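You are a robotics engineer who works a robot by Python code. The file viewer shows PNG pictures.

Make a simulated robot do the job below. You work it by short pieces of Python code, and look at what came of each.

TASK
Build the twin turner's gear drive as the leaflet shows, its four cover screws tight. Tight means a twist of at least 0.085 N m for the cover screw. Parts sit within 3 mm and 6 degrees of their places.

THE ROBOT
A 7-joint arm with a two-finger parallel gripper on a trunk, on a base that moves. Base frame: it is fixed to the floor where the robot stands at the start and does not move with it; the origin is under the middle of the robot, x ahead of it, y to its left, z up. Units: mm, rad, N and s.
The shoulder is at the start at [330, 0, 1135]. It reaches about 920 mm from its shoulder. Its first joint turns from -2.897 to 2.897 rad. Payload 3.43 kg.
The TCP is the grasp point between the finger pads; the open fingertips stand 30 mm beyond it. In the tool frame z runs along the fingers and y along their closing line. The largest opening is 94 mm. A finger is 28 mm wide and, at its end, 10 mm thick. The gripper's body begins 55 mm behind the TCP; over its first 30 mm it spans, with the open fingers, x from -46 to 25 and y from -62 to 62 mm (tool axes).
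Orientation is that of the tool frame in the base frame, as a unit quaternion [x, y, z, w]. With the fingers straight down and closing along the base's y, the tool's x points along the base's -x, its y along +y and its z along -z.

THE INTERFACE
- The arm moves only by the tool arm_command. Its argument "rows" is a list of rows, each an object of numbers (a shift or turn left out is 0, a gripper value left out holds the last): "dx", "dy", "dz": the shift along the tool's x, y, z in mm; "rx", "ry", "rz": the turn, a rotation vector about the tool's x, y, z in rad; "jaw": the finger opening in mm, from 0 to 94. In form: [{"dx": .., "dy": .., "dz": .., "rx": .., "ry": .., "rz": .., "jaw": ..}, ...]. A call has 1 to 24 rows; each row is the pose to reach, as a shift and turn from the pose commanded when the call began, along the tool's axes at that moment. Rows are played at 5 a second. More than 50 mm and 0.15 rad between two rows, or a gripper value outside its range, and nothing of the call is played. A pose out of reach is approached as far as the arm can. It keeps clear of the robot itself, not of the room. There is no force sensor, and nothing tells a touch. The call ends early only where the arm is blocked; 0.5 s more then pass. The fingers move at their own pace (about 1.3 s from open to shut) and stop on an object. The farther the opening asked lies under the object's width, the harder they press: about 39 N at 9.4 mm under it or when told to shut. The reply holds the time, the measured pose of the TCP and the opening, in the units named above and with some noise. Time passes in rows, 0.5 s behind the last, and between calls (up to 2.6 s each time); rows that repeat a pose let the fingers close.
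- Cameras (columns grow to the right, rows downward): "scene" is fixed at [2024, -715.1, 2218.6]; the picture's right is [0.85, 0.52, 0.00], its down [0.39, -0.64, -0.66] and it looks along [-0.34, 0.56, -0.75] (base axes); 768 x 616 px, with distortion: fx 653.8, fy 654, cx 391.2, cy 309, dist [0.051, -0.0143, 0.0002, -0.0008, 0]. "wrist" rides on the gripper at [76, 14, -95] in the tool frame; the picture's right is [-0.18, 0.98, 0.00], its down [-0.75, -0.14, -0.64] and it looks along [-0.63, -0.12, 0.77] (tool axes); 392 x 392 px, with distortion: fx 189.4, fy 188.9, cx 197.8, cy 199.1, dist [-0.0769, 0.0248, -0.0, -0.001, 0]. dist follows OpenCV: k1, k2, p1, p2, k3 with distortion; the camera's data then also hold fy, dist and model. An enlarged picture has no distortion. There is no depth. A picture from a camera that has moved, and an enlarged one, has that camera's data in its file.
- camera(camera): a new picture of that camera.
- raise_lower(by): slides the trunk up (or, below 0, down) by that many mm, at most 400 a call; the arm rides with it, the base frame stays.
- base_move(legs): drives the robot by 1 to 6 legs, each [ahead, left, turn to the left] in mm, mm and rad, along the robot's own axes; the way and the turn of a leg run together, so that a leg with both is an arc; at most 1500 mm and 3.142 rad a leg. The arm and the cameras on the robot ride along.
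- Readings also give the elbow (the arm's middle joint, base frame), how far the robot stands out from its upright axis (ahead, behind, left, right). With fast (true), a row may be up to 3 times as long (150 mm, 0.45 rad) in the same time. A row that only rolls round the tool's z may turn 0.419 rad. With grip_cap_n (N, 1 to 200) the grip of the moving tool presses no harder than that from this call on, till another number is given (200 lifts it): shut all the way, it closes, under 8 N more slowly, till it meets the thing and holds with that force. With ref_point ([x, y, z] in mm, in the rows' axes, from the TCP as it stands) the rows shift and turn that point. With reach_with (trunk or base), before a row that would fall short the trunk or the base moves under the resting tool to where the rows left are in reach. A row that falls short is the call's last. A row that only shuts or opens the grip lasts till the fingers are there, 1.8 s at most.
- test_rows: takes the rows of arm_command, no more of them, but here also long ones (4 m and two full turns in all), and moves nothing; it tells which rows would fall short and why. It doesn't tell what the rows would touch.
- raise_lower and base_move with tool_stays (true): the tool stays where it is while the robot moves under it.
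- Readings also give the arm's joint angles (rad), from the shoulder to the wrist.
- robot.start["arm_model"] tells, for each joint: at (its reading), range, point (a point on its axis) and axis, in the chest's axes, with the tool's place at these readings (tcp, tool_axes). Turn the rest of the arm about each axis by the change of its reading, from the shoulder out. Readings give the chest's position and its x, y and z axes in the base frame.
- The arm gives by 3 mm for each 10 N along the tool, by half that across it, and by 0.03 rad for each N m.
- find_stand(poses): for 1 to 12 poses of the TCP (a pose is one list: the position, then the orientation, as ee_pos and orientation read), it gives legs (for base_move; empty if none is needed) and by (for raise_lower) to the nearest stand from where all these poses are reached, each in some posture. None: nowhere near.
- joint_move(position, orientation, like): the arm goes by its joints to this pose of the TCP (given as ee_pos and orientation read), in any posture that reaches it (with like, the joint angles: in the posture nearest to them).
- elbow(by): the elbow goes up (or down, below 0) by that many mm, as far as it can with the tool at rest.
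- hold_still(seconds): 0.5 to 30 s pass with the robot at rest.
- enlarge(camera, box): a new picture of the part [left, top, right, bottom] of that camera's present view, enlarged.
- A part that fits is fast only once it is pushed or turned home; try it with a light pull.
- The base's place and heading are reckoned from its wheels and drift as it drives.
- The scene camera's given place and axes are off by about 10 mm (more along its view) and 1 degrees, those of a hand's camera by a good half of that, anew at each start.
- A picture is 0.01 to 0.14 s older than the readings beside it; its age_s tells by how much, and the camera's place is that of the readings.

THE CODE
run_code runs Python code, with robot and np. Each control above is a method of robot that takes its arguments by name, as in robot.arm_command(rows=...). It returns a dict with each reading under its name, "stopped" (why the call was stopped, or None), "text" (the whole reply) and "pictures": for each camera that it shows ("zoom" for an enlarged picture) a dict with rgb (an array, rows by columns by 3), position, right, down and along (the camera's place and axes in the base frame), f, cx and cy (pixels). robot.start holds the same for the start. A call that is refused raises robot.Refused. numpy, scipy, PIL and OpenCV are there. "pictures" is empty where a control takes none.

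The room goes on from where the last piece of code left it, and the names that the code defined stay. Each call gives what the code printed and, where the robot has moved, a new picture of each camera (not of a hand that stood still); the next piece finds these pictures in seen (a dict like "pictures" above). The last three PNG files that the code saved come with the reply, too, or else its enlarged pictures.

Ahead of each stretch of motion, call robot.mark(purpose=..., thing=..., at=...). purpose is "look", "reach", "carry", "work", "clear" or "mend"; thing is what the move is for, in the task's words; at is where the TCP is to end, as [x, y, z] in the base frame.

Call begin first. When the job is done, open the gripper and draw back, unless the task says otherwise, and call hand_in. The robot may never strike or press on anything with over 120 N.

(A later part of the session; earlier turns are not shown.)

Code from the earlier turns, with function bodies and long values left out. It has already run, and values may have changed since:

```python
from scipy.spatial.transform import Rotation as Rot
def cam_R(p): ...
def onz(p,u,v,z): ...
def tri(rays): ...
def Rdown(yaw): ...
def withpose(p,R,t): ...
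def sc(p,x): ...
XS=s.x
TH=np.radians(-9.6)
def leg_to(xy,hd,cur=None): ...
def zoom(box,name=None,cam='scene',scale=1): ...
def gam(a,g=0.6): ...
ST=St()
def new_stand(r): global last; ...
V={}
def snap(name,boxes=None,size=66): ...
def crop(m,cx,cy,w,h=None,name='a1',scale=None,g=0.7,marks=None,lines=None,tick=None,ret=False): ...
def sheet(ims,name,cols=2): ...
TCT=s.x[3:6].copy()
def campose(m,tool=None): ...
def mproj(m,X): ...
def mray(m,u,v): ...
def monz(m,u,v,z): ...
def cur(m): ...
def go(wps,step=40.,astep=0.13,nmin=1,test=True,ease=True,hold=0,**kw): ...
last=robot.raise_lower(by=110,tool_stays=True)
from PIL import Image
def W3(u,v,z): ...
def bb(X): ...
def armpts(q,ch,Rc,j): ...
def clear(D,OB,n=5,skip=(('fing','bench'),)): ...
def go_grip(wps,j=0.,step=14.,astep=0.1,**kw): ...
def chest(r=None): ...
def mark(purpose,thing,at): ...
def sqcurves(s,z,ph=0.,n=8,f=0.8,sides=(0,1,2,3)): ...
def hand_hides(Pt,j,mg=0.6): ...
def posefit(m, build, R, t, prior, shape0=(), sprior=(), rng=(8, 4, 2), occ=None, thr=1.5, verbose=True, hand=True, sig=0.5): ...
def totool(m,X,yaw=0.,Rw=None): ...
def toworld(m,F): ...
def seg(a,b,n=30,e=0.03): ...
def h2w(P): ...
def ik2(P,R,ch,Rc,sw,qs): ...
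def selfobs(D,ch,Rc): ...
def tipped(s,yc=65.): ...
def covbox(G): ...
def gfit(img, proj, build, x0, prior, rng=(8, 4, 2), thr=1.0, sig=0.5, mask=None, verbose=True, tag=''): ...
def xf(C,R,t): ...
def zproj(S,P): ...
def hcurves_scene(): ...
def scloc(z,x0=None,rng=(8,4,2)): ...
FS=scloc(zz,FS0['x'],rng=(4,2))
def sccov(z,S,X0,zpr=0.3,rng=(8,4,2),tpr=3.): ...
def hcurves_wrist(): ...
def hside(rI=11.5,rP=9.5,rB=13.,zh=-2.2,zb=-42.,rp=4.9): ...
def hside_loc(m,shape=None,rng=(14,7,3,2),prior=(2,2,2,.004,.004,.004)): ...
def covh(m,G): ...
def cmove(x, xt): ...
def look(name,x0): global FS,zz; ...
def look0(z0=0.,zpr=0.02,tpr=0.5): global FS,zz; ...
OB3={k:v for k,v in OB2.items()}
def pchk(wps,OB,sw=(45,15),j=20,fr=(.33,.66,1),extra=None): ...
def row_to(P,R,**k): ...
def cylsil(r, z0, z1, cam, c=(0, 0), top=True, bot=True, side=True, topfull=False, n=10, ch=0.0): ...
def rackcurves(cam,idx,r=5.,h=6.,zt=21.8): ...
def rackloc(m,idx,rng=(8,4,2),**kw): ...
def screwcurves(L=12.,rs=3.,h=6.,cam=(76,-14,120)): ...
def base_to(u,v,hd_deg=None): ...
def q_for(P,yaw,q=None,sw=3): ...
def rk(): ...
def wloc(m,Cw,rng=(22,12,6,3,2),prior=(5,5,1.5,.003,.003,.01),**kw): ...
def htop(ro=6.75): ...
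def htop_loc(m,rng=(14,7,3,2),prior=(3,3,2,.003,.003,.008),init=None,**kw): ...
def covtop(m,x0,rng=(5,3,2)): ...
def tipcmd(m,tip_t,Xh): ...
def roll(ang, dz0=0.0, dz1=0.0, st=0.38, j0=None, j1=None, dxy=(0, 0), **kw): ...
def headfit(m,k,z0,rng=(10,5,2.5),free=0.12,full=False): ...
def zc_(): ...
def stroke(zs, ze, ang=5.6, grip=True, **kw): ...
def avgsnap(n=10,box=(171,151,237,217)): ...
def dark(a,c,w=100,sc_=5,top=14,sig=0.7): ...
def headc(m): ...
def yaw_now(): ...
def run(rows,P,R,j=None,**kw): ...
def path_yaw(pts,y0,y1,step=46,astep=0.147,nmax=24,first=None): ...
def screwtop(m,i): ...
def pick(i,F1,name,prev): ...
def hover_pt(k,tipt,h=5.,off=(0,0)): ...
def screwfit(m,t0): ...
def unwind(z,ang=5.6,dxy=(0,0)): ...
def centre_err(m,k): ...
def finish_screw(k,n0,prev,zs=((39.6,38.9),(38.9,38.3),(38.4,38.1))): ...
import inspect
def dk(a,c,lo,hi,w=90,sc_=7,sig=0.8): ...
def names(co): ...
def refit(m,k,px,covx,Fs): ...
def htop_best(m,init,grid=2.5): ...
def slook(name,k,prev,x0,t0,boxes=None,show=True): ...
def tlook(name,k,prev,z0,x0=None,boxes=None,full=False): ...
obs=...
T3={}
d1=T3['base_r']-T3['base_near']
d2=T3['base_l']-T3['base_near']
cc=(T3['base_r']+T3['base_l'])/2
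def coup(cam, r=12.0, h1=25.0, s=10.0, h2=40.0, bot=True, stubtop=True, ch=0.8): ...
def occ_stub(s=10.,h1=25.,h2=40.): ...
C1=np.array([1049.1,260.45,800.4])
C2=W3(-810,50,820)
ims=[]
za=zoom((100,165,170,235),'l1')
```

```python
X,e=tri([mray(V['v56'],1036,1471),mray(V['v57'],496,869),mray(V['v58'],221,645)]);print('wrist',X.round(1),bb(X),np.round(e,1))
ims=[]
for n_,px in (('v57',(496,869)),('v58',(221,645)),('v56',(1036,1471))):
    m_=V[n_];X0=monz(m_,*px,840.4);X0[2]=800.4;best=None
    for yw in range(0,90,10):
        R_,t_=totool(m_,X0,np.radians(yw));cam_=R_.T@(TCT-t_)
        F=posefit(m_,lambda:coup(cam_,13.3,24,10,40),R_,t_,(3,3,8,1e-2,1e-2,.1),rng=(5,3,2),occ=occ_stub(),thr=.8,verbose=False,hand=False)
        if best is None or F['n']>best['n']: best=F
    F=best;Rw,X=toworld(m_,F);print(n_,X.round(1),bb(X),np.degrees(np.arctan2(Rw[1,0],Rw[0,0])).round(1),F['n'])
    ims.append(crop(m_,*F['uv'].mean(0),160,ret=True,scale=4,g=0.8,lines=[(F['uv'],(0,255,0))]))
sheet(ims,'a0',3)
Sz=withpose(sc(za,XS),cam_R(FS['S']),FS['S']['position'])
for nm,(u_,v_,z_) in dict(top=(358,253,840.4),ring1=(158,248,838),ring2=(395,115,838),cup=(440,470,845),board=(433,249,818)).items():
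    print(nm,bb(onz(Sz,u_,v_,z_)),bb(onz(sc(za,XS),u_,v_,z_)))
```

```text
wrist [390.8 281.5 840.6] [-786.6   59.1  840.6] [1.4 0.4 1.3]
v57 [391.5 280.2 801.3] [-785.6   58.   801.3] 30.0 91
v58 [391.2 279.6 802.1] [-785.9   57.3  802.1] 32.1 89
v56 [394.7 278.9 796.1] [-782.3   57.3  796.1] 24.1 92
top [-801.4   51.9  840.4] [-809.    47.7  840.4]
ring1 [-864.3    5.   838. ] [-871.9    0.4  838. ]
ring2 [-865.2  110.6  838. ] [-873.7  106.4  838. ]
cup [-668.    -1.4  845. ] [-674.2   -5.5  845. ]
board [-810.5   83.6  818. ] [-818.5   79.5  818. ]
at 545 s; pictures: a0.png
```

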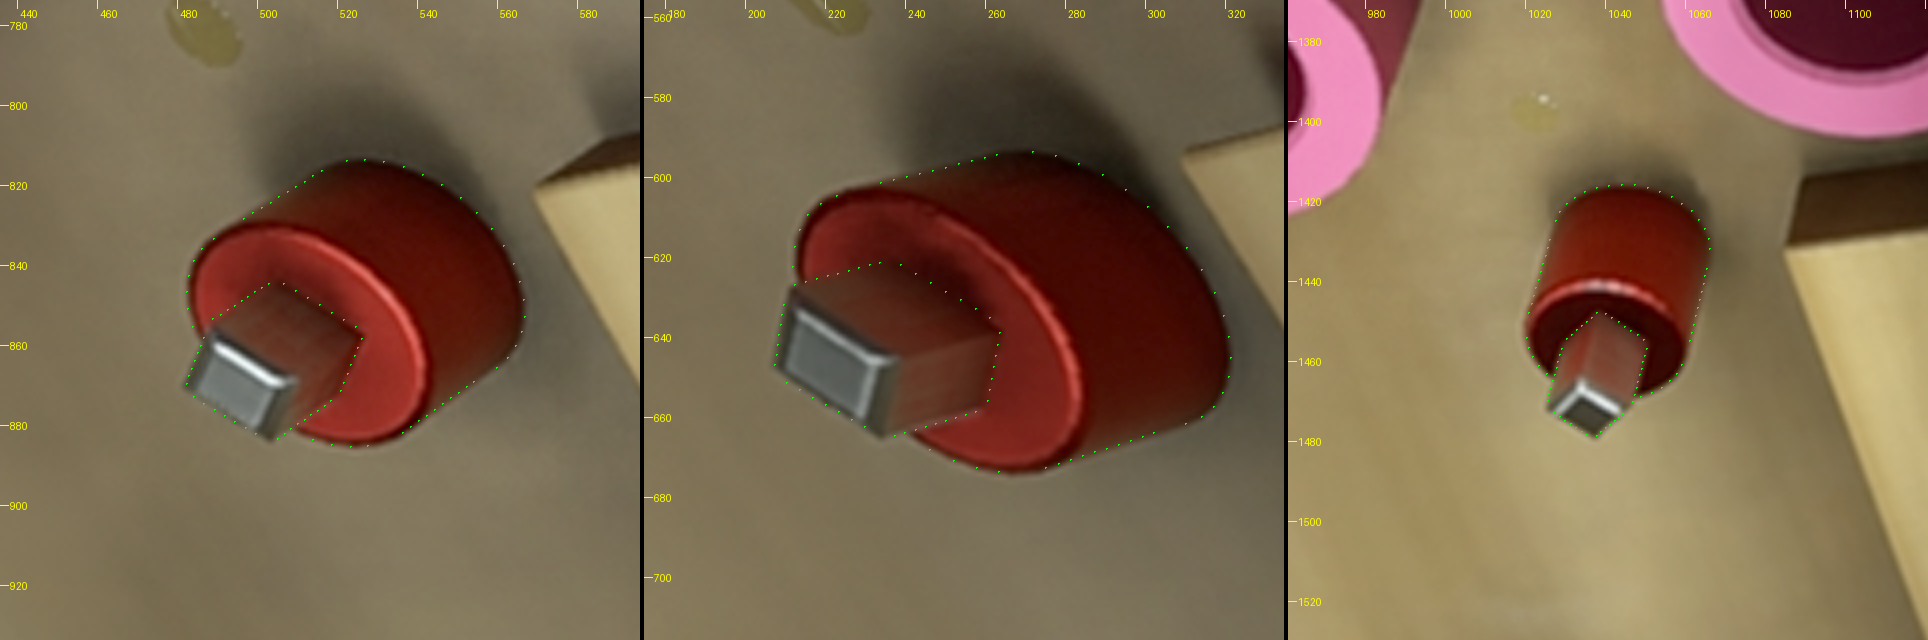

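```python
C2=W3(-795,55,800.4);Y2=30.
SHT=[h2w((-100.3,-0.4,25)),h2w((101.1,0.6,25))]
def stand_eval(u,v,hd,z=1140,sw=20):
    a_=TH+np.radians(hd);Rc_=Rot.from_euler('z',a_).as_matrix();ch_=W3(u,v,z);q=np.array([0.3,1.8,-1.8,1.5,-1.4,1.3,2.0]);print('stand',u,v,hd,'base centre',(np.array([u,v])-330*np.array([np.cos(np.radians(hd)),np.sin(np.radians(hd))])).round(0),'rear v',round(v-780*np.sin(np.radians(hd))))
    for nm,P_t,yw in (('c2',C2+[0,0,56],-150),('c2up',W3(-700,70,950),-155),('mid1',W3(-520,90,1000),-165),('mid',W3(-350,80,1000),-175),('L',SHT[0]+[0,0,50],-192),('c1',C1+[0,0,56],-193.7),('R',SHT[1]+[0,0,50],-192)):
        q,e=ik2(P_t,Rdown(np.radians(yw)),ch_,Rc_,sw,q);D=armpts(q,ch_,Rc_,20);print('  ',nm,q.round(2),'X' if e>1 else '',selfobs(D,ch_,Rc_),clear({k_:v_ for k_,v_ in D.items() if k_ in('upper','fore','wrist')},OB3,1))
stand_eval(-300,-240,115);stand_eval(-380,-240,115);stand_eval(-330,-220,105);stand_eval(-330,-300,125)
```

```text
stand -300 -240 115 base centre [-161. -539.] rear v -947
   c2 [ 0.02  1.68 -1.98  1.22 -1.32  1.22  2.45]  (88.4, 'upper', 'head') [(217.7, 'fore', 'upright')]
   c2up [ 0.31  1.85 -1.85  1.56 -1.28  1.3   2.58]  (106.9, 'upper', 'head') [(229.5, 'fore', 'upright')]
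   mid1 [ 0.84  1.96 -1.7   1.96 -1.25  1.32  2.63]  (113.6, 'upper', 'head') [(242.8, 'upper', 'housing')]
   mid [ 1.39  1.98 -1.63  2.2  -1.27  1.29  2.51]  (131.1, 'upper', 'head') [(243.4, 'upper', 'housing')]
   L [ 2.22  1.93 -1.69  2.22 -1.35  1.26  2.  ]  (61.2, 'upper', 'col') [(214.5, 'fore', 'shafts')]
   c1 [ 1.71  1.74 -1.94  1.85 -1.51  1.17  2.17]  (143.3, 'upper', 'col') [(132.5, 'wrist', 'housing')]
   R [ 2.33  1.89 -1.8   1.7  -1.28  1.31  1.34]  (37.9, 'upper', 'col') [(215.1, 'fore', 'shafts')]
stand -380 -240 115 base centre [-241. -539.] rear v -947
   c2 [ 0.23  1.71 -1.96  1.52 -1.4   1.19  2.55]  (107.1, 'upper', 'head') [(214.3, 'fore', 'upright')]
   c2up [ 0.52  1.87 -1.81  1.8  -1.32  1.28  2.6 ]  (108.1, 'upper', 'head') [(229.5, 'fore', 'upright')]
   mid1 [ 1.09  1.97 -1.66  2.09 -1.26  1.3   2.51]  (121.8, 'upper', 'head') [(245.1, 'fore', 'upright')]
   mid [ 1.64  1.98 -1.63  2.21 -1.27  1.29  2.26]  (136.9, 'upper', 'head') [(264.3, 'wrist', 'upright')]
   L [ 2.3   1.92 -1.73  2.04 -1.32  1.28  1.72]  (44.2, 'upper', 'col') [(214.3, 'fore', 'shafts')]
   c1 [ 1.82  1.73 -1.95  1.71 -1.46  1.18  1.92]  (128.9, 'upper', 'col') [(135.2, 'wrist', 'housing')]
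   R [ 2.27  1.86 -1.86  1.41 -1.23  1.35  1.11]  (48.7, 'upper', 'col') [(214.6, 'fore', 'shafts')]
stand -330 -220 105 base centre [-245. -539.] rear v -973
   c2 [-0.09  1.69 -1.97  1.39 -1.36  1.21  2.56]  (67.7, 'upper', 'head') [(214.1, 'fore', 'upright')]
   c2up [ 0.2   1.86 -1.83  1.71 -1.31  1.29  2.65]  (105.0, 'upper', 'head') [(229.3, 'fore', 'upright')]
   mid1 [ 0.76  1.97 -1.67  2.07 -1.26  1.31  2.65]  (111.3, 'upper', 'head') [(242.6, 'fore', 'upright')]
   mid [ 1.34  1.98 -1.61  2.27 -1.27  1.28  2.46]  (129.3, 'upper', 'head') [(245.9, 'upper', 'housing')]
   L [ 2.15  1.93 -1.7   2.21 -1.34  1.26  1.87]  (76.0, 'upper', 'col') [(214.5, 'fore', 'shafts')]
   c1 [ 1.63  1.74 -1.94  1.87 -1.51  1.17  2.1 ]  (148.5, 'upper', 'col') [(133.2, 'wrist', 'housing')]
   R [ 2.19  1.88 -1.81  1.64 -1.27  1.32  1.24]  (65.5, 'upper', 'col') [(214.9, 'fore', 'shafts')]
stand -330 -300 125 base centre [-141. -570.] rear v -939
   c2 [ 0.29  1.67 -1.99  1.18 -1.31  1.23  2.31]  (106.9, 'upper', 'head') [(220.6, 'fore', 'upright')]
   c2up [ 0.58  1.84 -1.86  1.49 -1.27  1.31  2.41]  (109.1, 'upper', 'head') [(231.6, 'fore', 'upright')]
   mid1 [ 1.09  1.94 -1.73  1.83 -1.24  1.33  2.42]  (122.5, 'upper', 'head') [(247.1, 'fore', 'upright')]
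   mid [ 1.58  1.96 -1.68  2.01 -1.26  1.31  2.3 ]  (137.3, 'upper', 'head') [(263.4, 'wrist', 'upright')]
   L [ 2.26  1.92 -1.74  2.01 -1.32  1.28  1.9 ]  (52.6, 'upper', 'col') [(214.3, 'fore', 'shafts')]
   c1 [ 1.8   1.72 -1.96  1.6  -1.43  1.19  2.  ]  (132.3, 'upper', 'col') [(134.3, 'wrist', 'housing')]
   R [ 2.33  1.87 -1.85  1.47 -1.24  1.34  1.29]  (37.6, 'upper', 'col') [(214.8, 'fore', 'shafts')]
at 545 s; pictures: none, as the robot has not moved
```

```python
Image.fromarray(gam(robot.start['pictures']['scene']['rgb'],0.6)).resize((1536,1232),Image.LANCZOS).save('a0.png')
crop(V['v165'],1900,700,1100,1400,name='a1',g=0.5,scale=0.7)
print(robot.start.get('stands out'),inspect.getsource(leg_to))
```

```text
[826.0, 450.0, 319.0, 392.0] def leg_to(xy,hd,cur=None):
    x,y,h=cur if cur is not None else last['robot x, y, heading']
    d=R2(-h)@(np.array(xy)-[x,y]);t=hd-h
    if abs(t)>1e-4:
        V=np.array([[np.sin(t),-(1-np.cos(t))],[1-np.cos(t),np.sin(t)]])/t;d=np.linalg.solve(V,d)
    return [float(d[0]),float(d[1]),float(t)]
at 545 s; pictures: a0.png, a1.png
```

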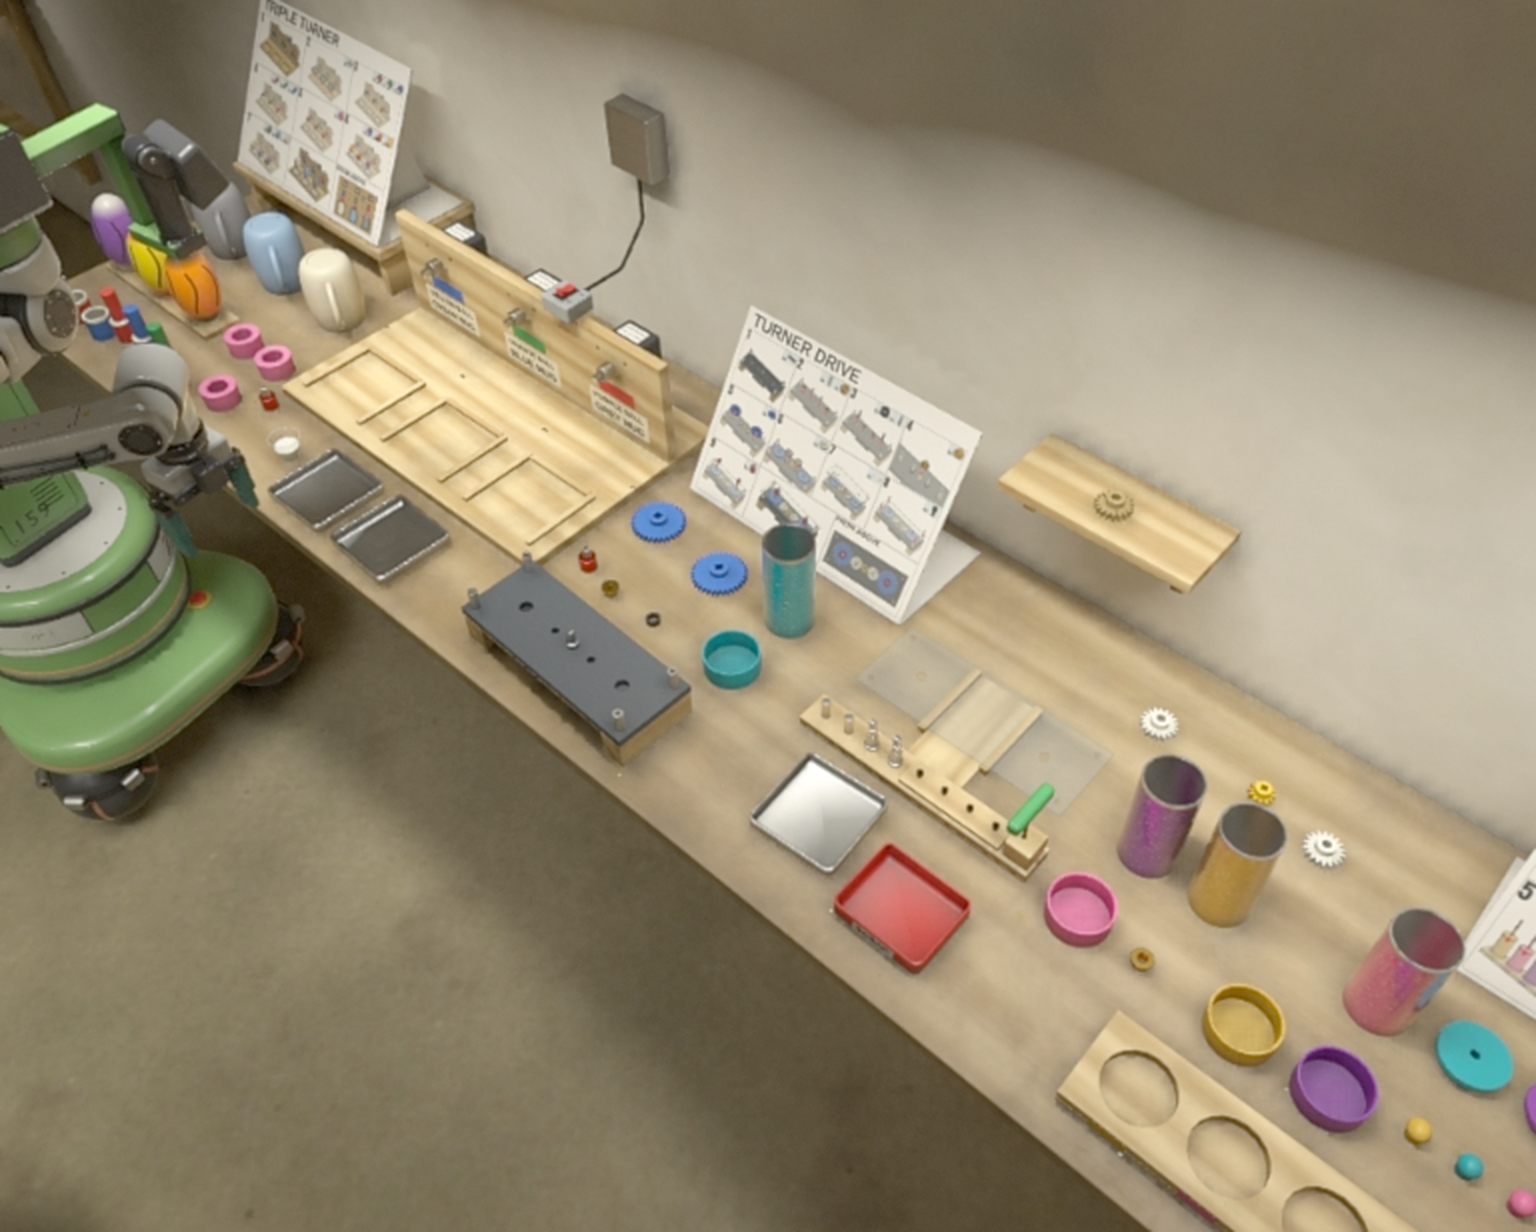

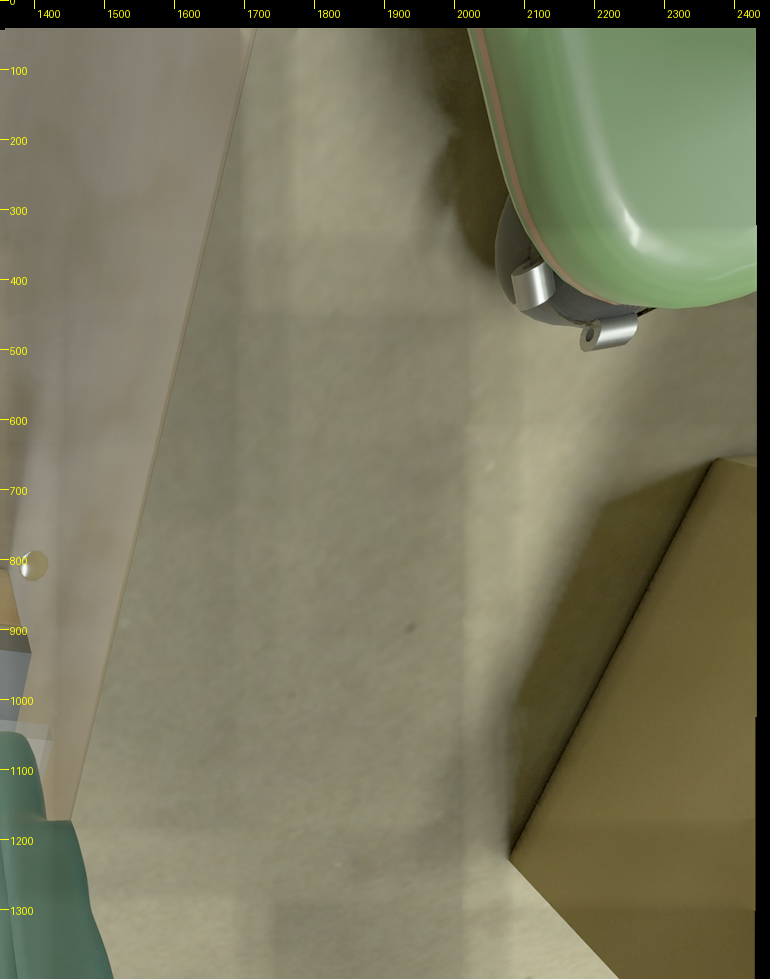

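```python
Pu=ST.p+[0,0,72]
mark('clear','cover screw (fourth), let go and lift the hand',Pu)
rows,P,R=path_yaw([(ST.p+[0,0,18],9),(ST.p+[0,0,60],25),(Pu,12)],0,0,first=[dict(jaw=26.)])
run(rows,P,R,26.)
leg=base_to(-325,-185,112);print(leg)
mark('reach','red coupler (far one) on the bench',C2+[0,0,56])
r=robot.base_move(legs=[leg]);print(r['stopped'],r['text']);new_stand(r)
print(bb(ST.p),yaw_now(),bb(chest()[0]))
```

```text
t=547.0 stopped=None fk=[1300.95   13.76 1004.1 ] ee=[1310.4, 25.4, 1003.6] fk-cmd=[ 0.02  0.43 -0.9 ] rot(mrad,tool)=[ 1.64  1.54 -3.99] grip=26.5 q=[1.398, 1.817, -1.524, 2.103, -1.337, 1.487, 2.752] trunk=[-331.0, 279.0]
[495.59302849209166, 545.6536347201778, -0.36474654437409915]
None time: 551.4
ee_pos: [858.2, 331.6, 1003.7]
orientation: [0.991, -0.137, 0.001, 0.0]
grip_width: 26.5
joint angles: [1.398, 1.817, -1.524, 2.103, -1.335, 1.487, 2.754]
elbow: [1133.0, 151.8, 1230.0]
trunk travel left (down, up): [-331.0, 279.0]
robot x, y, heading: [881.5, -342.1, 1.777]
stands out: [751.0, 450.0, 323.0, 427.0]
chest position: [814.7, -16.6, 1135.9]
chest axes: [[-0.2039, 0.979, -0.0001], [-0.979, -0.2039, 0.0001], [0.0, 0.0001, 1.0]]
[-347.6  158.8 1004.2] 165.89858503034614 [-322.6 -190.8 1135.9]
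at 551 s; pictures: scene, wrist
```

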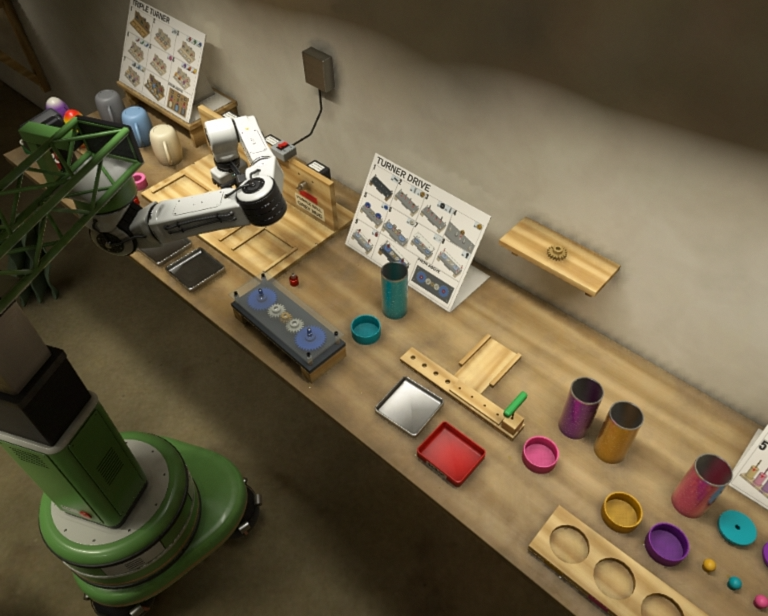

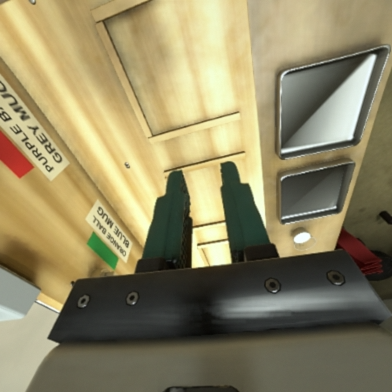

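```python
m=snap('v166')
ZH=zoom((225,262,355,392),'l1')
y0=yaw_now();print(y0)
H2=C2+[0,0,102]
pts=[(W3(-600,105,985),None),(H2+[10,5,30],35),(H2,15)]
rows,P,R=path_yaw(pts,y0,210.);print(len(rows),robot.test_rows(rows=rows)['text'])
pchk([(W3(-600,105,985),Rdown(np.radians(190))),(H2,Rdown(np.radians(210)))],OB3,sw=(20,20),j=26)
```

```text
165.89858503034614
14 every row is in reach
[-430.9  141.   997.9] [ 1.16  1.97 -1.65  2.12 -1.26  1.3   2.81]  [(185.8, 'body', 'upright'), (198.0, 'fing', 'upright')] (123.5, 'upper', 'head')
[-514.2  123.3  991.5] [ 0.89  1.96 -1.68  2.06 -1.27  1.3   2.88]  [(199.1, 'body', 'upright'), (212.7, 'fore', 'upright')] (115.1, 'upper', 'head')
[-600.  105.  985.] [ 0.63  1.94 -1.72  1.93 -1.27  1.31  2.87]  [(214.3, 'body', 'upright'), (220.4, 'fore', 'upright')] (110.0, 'upper', 'head')
[-664.4   88.5  957.7] [ 0.42  1.89 -1.79  1.81 -1.3   1.29  2.84]  [(205.2, 'body', 'bench'), (217.3, 'fore', 'upright')] (106.9, 'upper', 'head')
[-728.7   72.   930.5] [ 0.23  1.83 -1.86  1.65 -1.32  1.27  2.75]  [(178.0, 'body', 'bench'), (202.0, 'cam', 'bench')] (105.9, 'upper', 'head')
[-795.    55.   902.4] [ 0.03  1.77 -1.92  1.45 -1.32  1.26  2.62]  [(149.9, 'body', 'bench'), (173.9, 'cam', 'bench')] (87.6, 'upper', 'head')
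at 551 s; pictures: scene, wrist, l1.png
```

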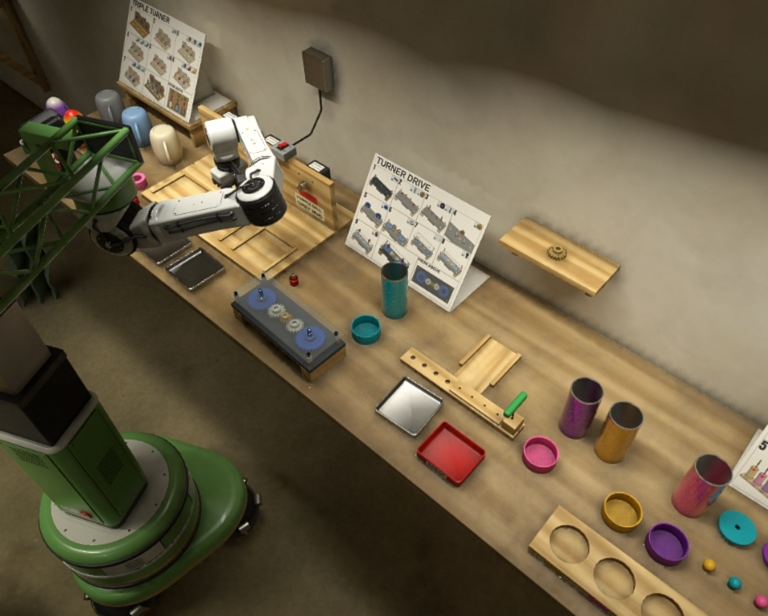

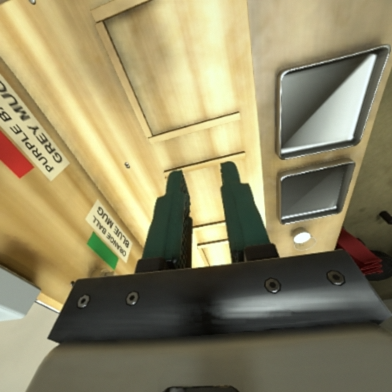

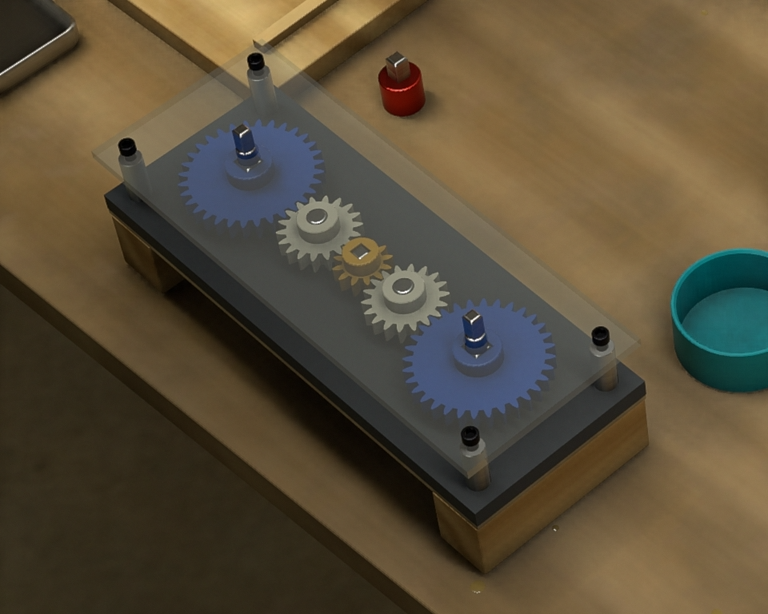

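```python
run(rows,P,R)
m=snap('v167');print(mproj(m,(C2+[0,0,40])[None]))
crop(m,1285,1000,700,name='a0',g=0.7)
```

```text
t=554.7 stopped=None fk=[382.16 278.9  901.43] ee=[399.8, 318.7, 901.2] fk-cmd=[ 0.36  0.09 -0.97] rot(mrad,tool)=[-0.32  2.49  1.39] grip=26.5 q=[0.061, 1.655, -1.765, 1.44, -1.461, 1.393, 2.646] trunk=[-331.0, 279.0]
[[1280.51 1042.53]]
at 555 s; pictures: scene, wrist, a0.png
```

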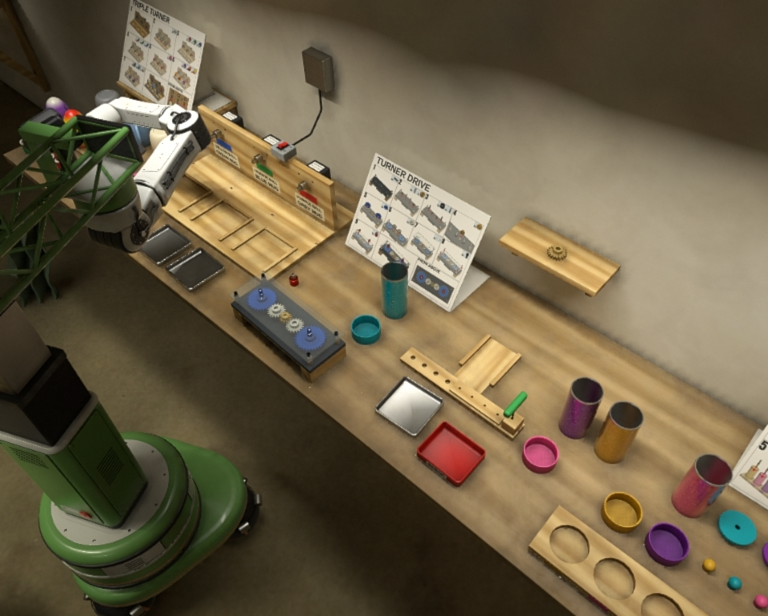

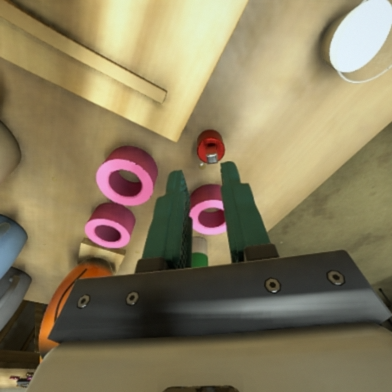

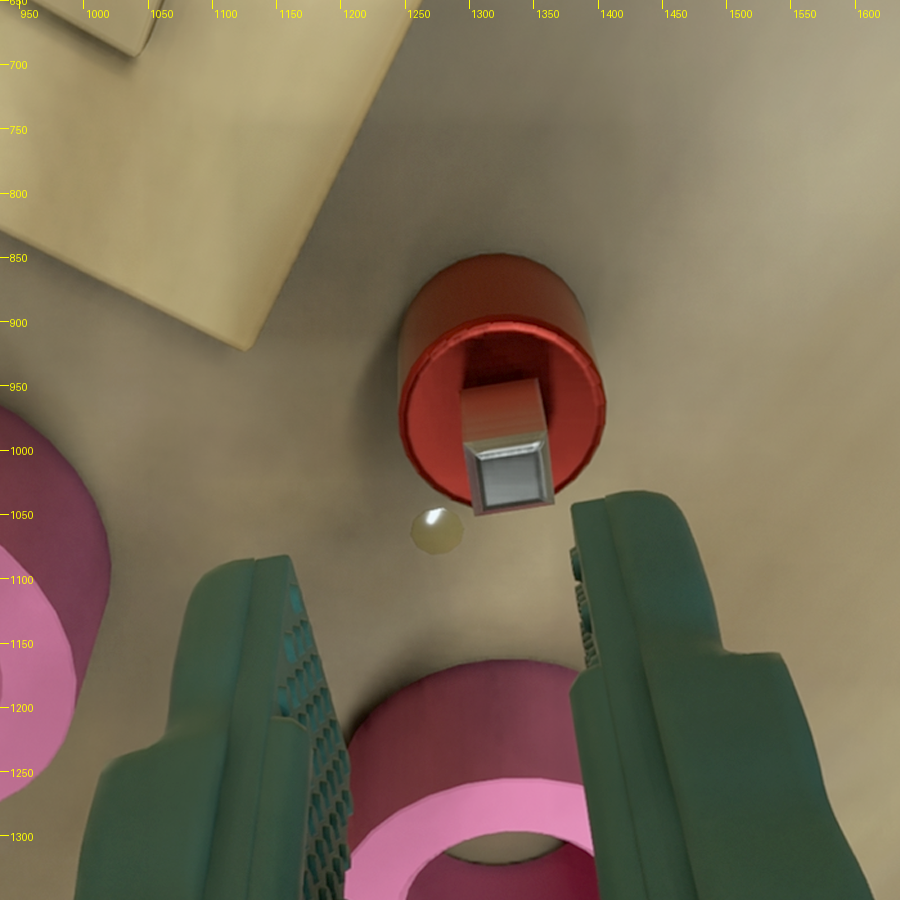

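```python
CS=(13.35,24.0,10.15,40.0)
def cfit(m,X0,yw,prior=(3,3,1.5,.003,.003,.08),rng=(8,4,2),**kw):
    R_,t_=totool(m,X0,np.radians(yw));cam_=R_.T@(TCT-t_)
    F=posefit(m,lambda:coup(cam_,*CS,ch=1.2,**kw),R_,t_,prior,rng=rng,occ=occ_stub(10,24,40),thr=.8)
    Rw,X=toworld(m,F);F['X']=X;F['yaw']=np.degrees(np.arctan2(Rw[1,0],Rw[0,0]));print('   coupler',X.round(2),bb(X),'yaw %.2f'%F['yaw']);return F
X0=monz(m,1332,1024,840.4);X0[2]=800.4
F=cfit(m,X0,30.);F=cfit(m,F['X'],F['yaw'],rng=(4,2))
crop(m,*F['uv'].mean(0),260,name='a0',g=0.8,lines=[(F['uv'],(0,255,0))])
```

```text
posefit v167 t [ 1.93  8.16 99.44] drot deg [ 0.01  0.13 -2.28] shape [] n 76/80/96 rms 0.52
   coupler [388.21 272.85 802.01] [-787.7   50.2  802. ] yaw 27.72
posefit v167 t [ 1.92  8.16 99.47] drot deg [-0.01  0.13 -0.19] shape [] n 78/82/96 rms 0.51
   coupler [388.2  272.85 801.98] [-787.7   50.2  802. ] yaw 27.53
at 555 s; pictures: a0.png
```

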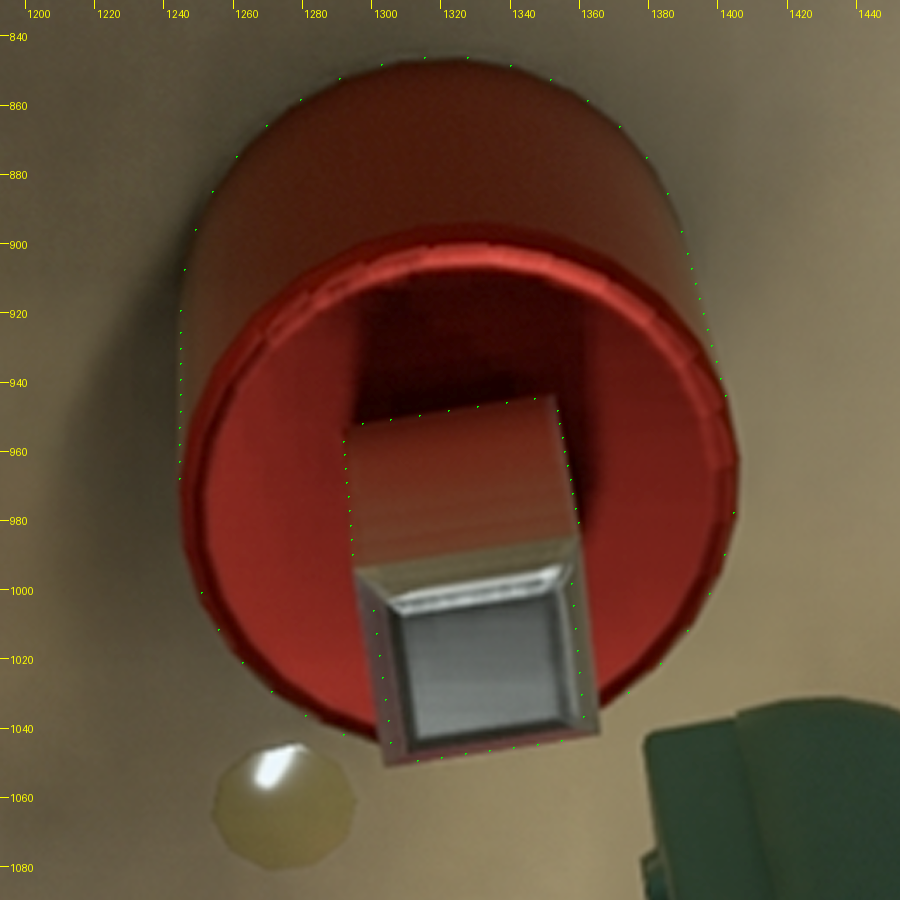

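```python
def coup(cam,r=12.,h1=25.,s=10.,h2=40.,bot=True,stubtop=True,ch=1.3):
    C=cylsil(r,0.3,h1,cam,ch=.6,bot=bot);cam=np.array(cam)
    vis=[k for k in range(4) if np.array([np.cos(k*np.pi/2),np.sin(k*np.pi/2)])@cam[:2]>s/2]
    C+=sqcurves(s,h1,0.,9,0.85,vis)
    if stubtop: C+=sqcurves(s,h2-ch,0.,9,0.85,[k for k in range(4) if k not in vis])
    for k in range(4):
        if (k in vis)!=((k+1)%4 in vis):
            a=k*np.pi/2+np.pi/4;q=(s/np.sqrt(2)-0.05)*np.array([np.cos(a),np.sin(a)]);C+=seg((*q,h1),(*q,h2-ch),9,.1)
    return C
F=cfit(m,F['X'],F['yaw'],rng=(4,2))
p_,R_=cur(m);Pg=ST.p+(F['X']+[0,0,56.3]-p_);Rg=Rdown(np.radians(F['yaw']+180))
go([(Pg+[0,0,18],Rg,24.,14),(Pg,None,None,7)])
m=snap('v168');F2=cfit(m,F['X'],F['yaw'],rng=(12,6,3,2))
crop(m,*F2['uv'].mean(0),340,name='a0',g=0.8,lines=[(F2['uv'],(0,255,0))])
print(np.degrees(Rot.from_matrix(F2['R']@np.diag([1,-1,-1])).as_rotvec()))
```

```text
posefit v167 t [  1.41   8.23 100.78] drot deg [-0.06  0.16  0.89] shape [] n 91/97/104 rms 0.41
   coupler [387.79 272.53 800.66] [-788.1   49.8  800.7] yaw 28.42
 t=556.6 stopped=None fk=[387.23 272.02 859.23] ee=[406.8, 312.2, 857.5] fk-cmd=[-0.21 -0.43  1.3 ] rot(mrad,tool)=[-0.67  1.27 -1.86] grip=24.3 q=[0.061, 1.6, -1.813, 1.457, -1.513, 1.335, 2.695] trunk=[-331.0, 279.0]
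posefit v168 t [-0.08 -0.49 59.13] drot deg [0.03 0.1  0.37] shape [] n 75/78/90 rms 0.40
   coupler [387.01 272.42 800.1 ] [-788.8   49.6  800.1] yaw 28.79
[ 0.07 -0.18 -0.26]
at 557 s; pictures: scene, wrist, a0.png
```

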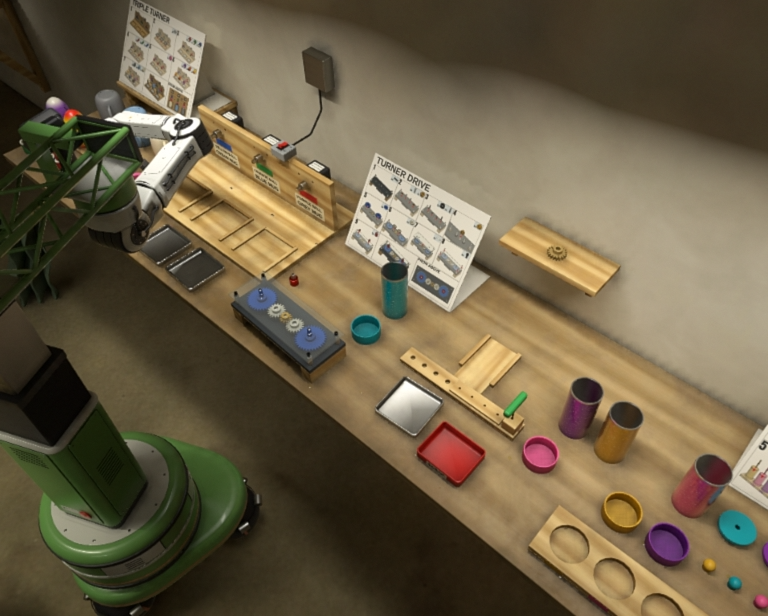

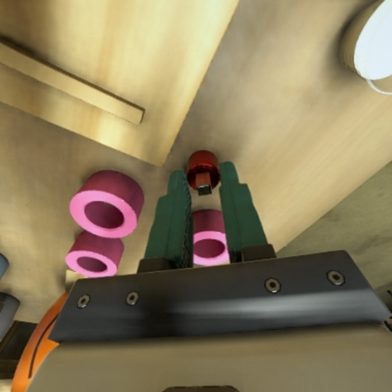

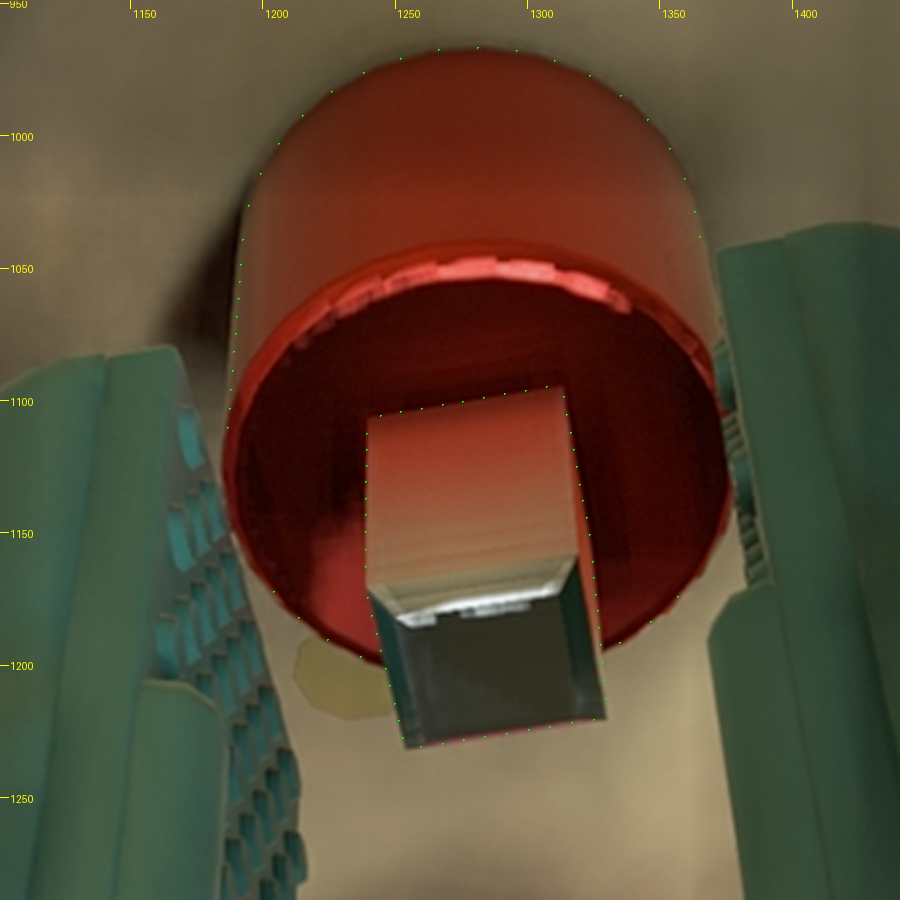

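```python
Pn=ST.p+ST.R@[-0.1,-0.4,2.8]
go_grip([(Pn,None,None,3)],0.,7);print(last['grip_width'])
m=snap('v169')
def cheld(m,t0,R0,prior=(1.5,.5,1.5,.01,.02,.02),rng=(8,4,2)):
    cam_=R0.T@(TCT-t0)
    F=posefit(m,lambda:coup(cam_,*CS),R0,np.array(t0,float),prior,rng=rng,occ=occ_stub(10,24,40),thr=.6)
    F['rv']=np.degrees(Rot.from_matrix(F['R']@np.diag([1,-1,-1])).as_rotvec());print('   in tool',F['t'].round(2),'rot',F['rv'].round(2));return F
RC0=np.diag([1.,-1,-1]);G2=cheld(m,(0,0,56.5),RC0,rng=(10,5,2))
crop(m,1285,1090,340,name='a0',g=0.8,lines=[(G2['uv'],(0,255,0))])
```

```text
t=557.6 stopped=None fk=[386.89 271.51 855.66] ee=[405.5, 312.1, 854.8] fk-cmd=[-0.27 -1.23  0.53] rot(mrad,tool)=[-1.17  2.62 -4.79] grip=8.9 q=[0.058, 1.595, -1.817, 1.454, -1.517, 1.332, 2.693] trunk=[-331.0, 279.0]
8.9
posefit v169 t [ 2.01  0.07 52.45] drot deg [-0.04  1.35 -0.21] shape [] n 24/24/25 rms 0.33
   in tool [ 2.01  0.07 52.45] rot [-0.04 -1.35  0.21]
at 558 s; pictures: scene, wrist, a0.png
```

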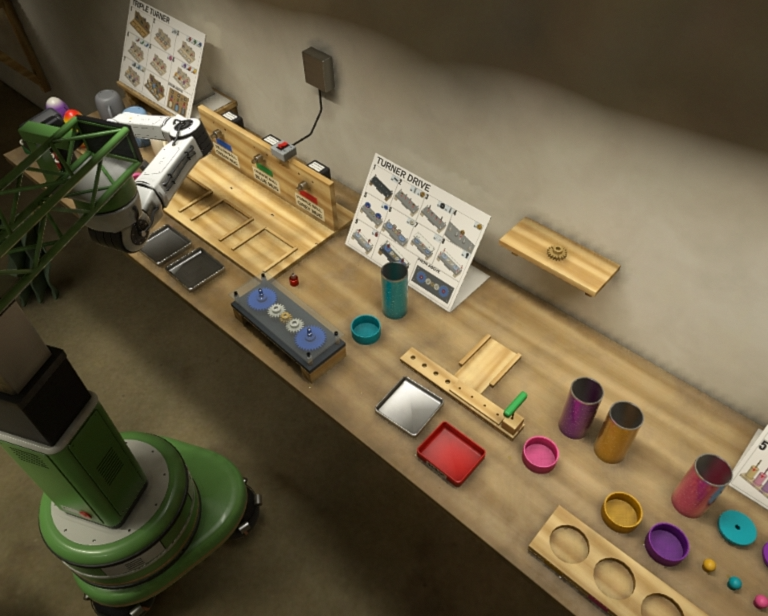

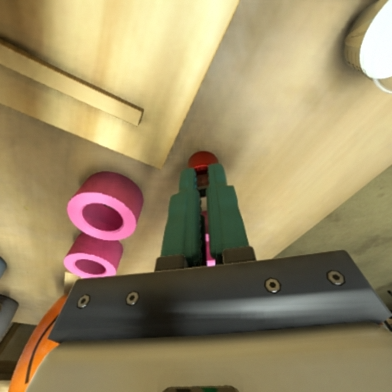

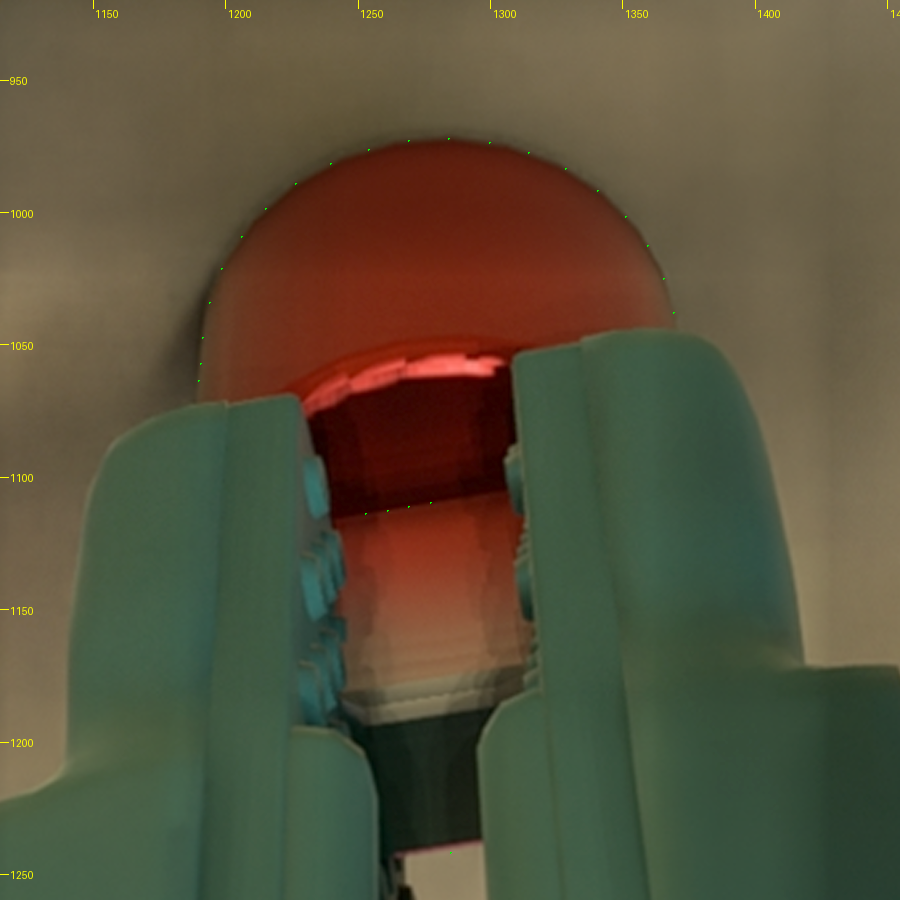

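```python
def coupheld(cam):
    r,h1,s,h2=CS;C=cylsil(r,0.3,h1,cam,ch=.6,top=False)
    return C+seg((s/2,-2.5,h1),(s/2,3.2,h1),8)+seg((-s/2,-2.0,h2-1.3),(-s/2,1.0,h2-1.3),6)
def cheld(m,t0,R0=RC0,prior=(1.5,.5,.2,.005,.01,.002),rng=(8,4,2)):
    t0=np.array(t0,float);cam_=R0.T@(TCT-t0)
    def occ(P,cam):
        Pt=P@R0.T+t0;return hand_hides(Pt,m['grip']+1.0)&(np.linalg.norm(P[:,:2],axis=1)>9)
    F=posefit(m,lambda:coupheld(cam_),R0,t0,prior,rng=rng,occ=occ,thr=.5,hand=False)
    F['rv']=np.degrees(Rot.from_matrix(F['R']@RC0).as_rotvec());print('   in tool',F['t'].round(2),'rot',F['rv'].round(2));return F
G2=cheld(m,(0,0,55.6))
ims=[crop(m,1285,1110,320,g=0.8,lines=[(G2['uv'],(0,255,0))],ret=True,scale=2)]
for n_,i_ in (('v146',0),('v149',0),('v153',0),('v140',0),('v162',1),('v131',1),('v128',1)):
    m_=V[n_];uv=mproj(m_,(SHT[i_]-[0,0,8])[None])[0];print(n_,uv.round(0));ims.append(crop(m_,*uv,220,ret=True,scale=2.9,g=0.8))
sheet(ims,'a0',4)
```

```text
posefit v169 t [ 0.66 -0.11 55.66] drot deg [0.03 0.04 0.  ] shape [] n 26/29/33 rms 0.37
   in tool [ 0.66 -0.11 55.66] rot [ 0.03 -0.04 -0.  ]
v146 [1263.  504.]
v149 [1725.  707.]
v153 [1738.  729.]
v140 [893. 693.]
v162 [ 936. 1430.]
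v131 [1638. 1418.]
v128 [1807. 1166.]
at 558 s; pictures: none, as the robot has not moved
```

```python
sheet(ims,'a1',4)
```

```text
at 558 s; pictures: none, as the robot has not moved
```

```python
sheet(ims[:6],'a0',3);sheet(ims[6:],'a1',2)
```

```text
at 558 s; pictures: a0.png, a1.png
```

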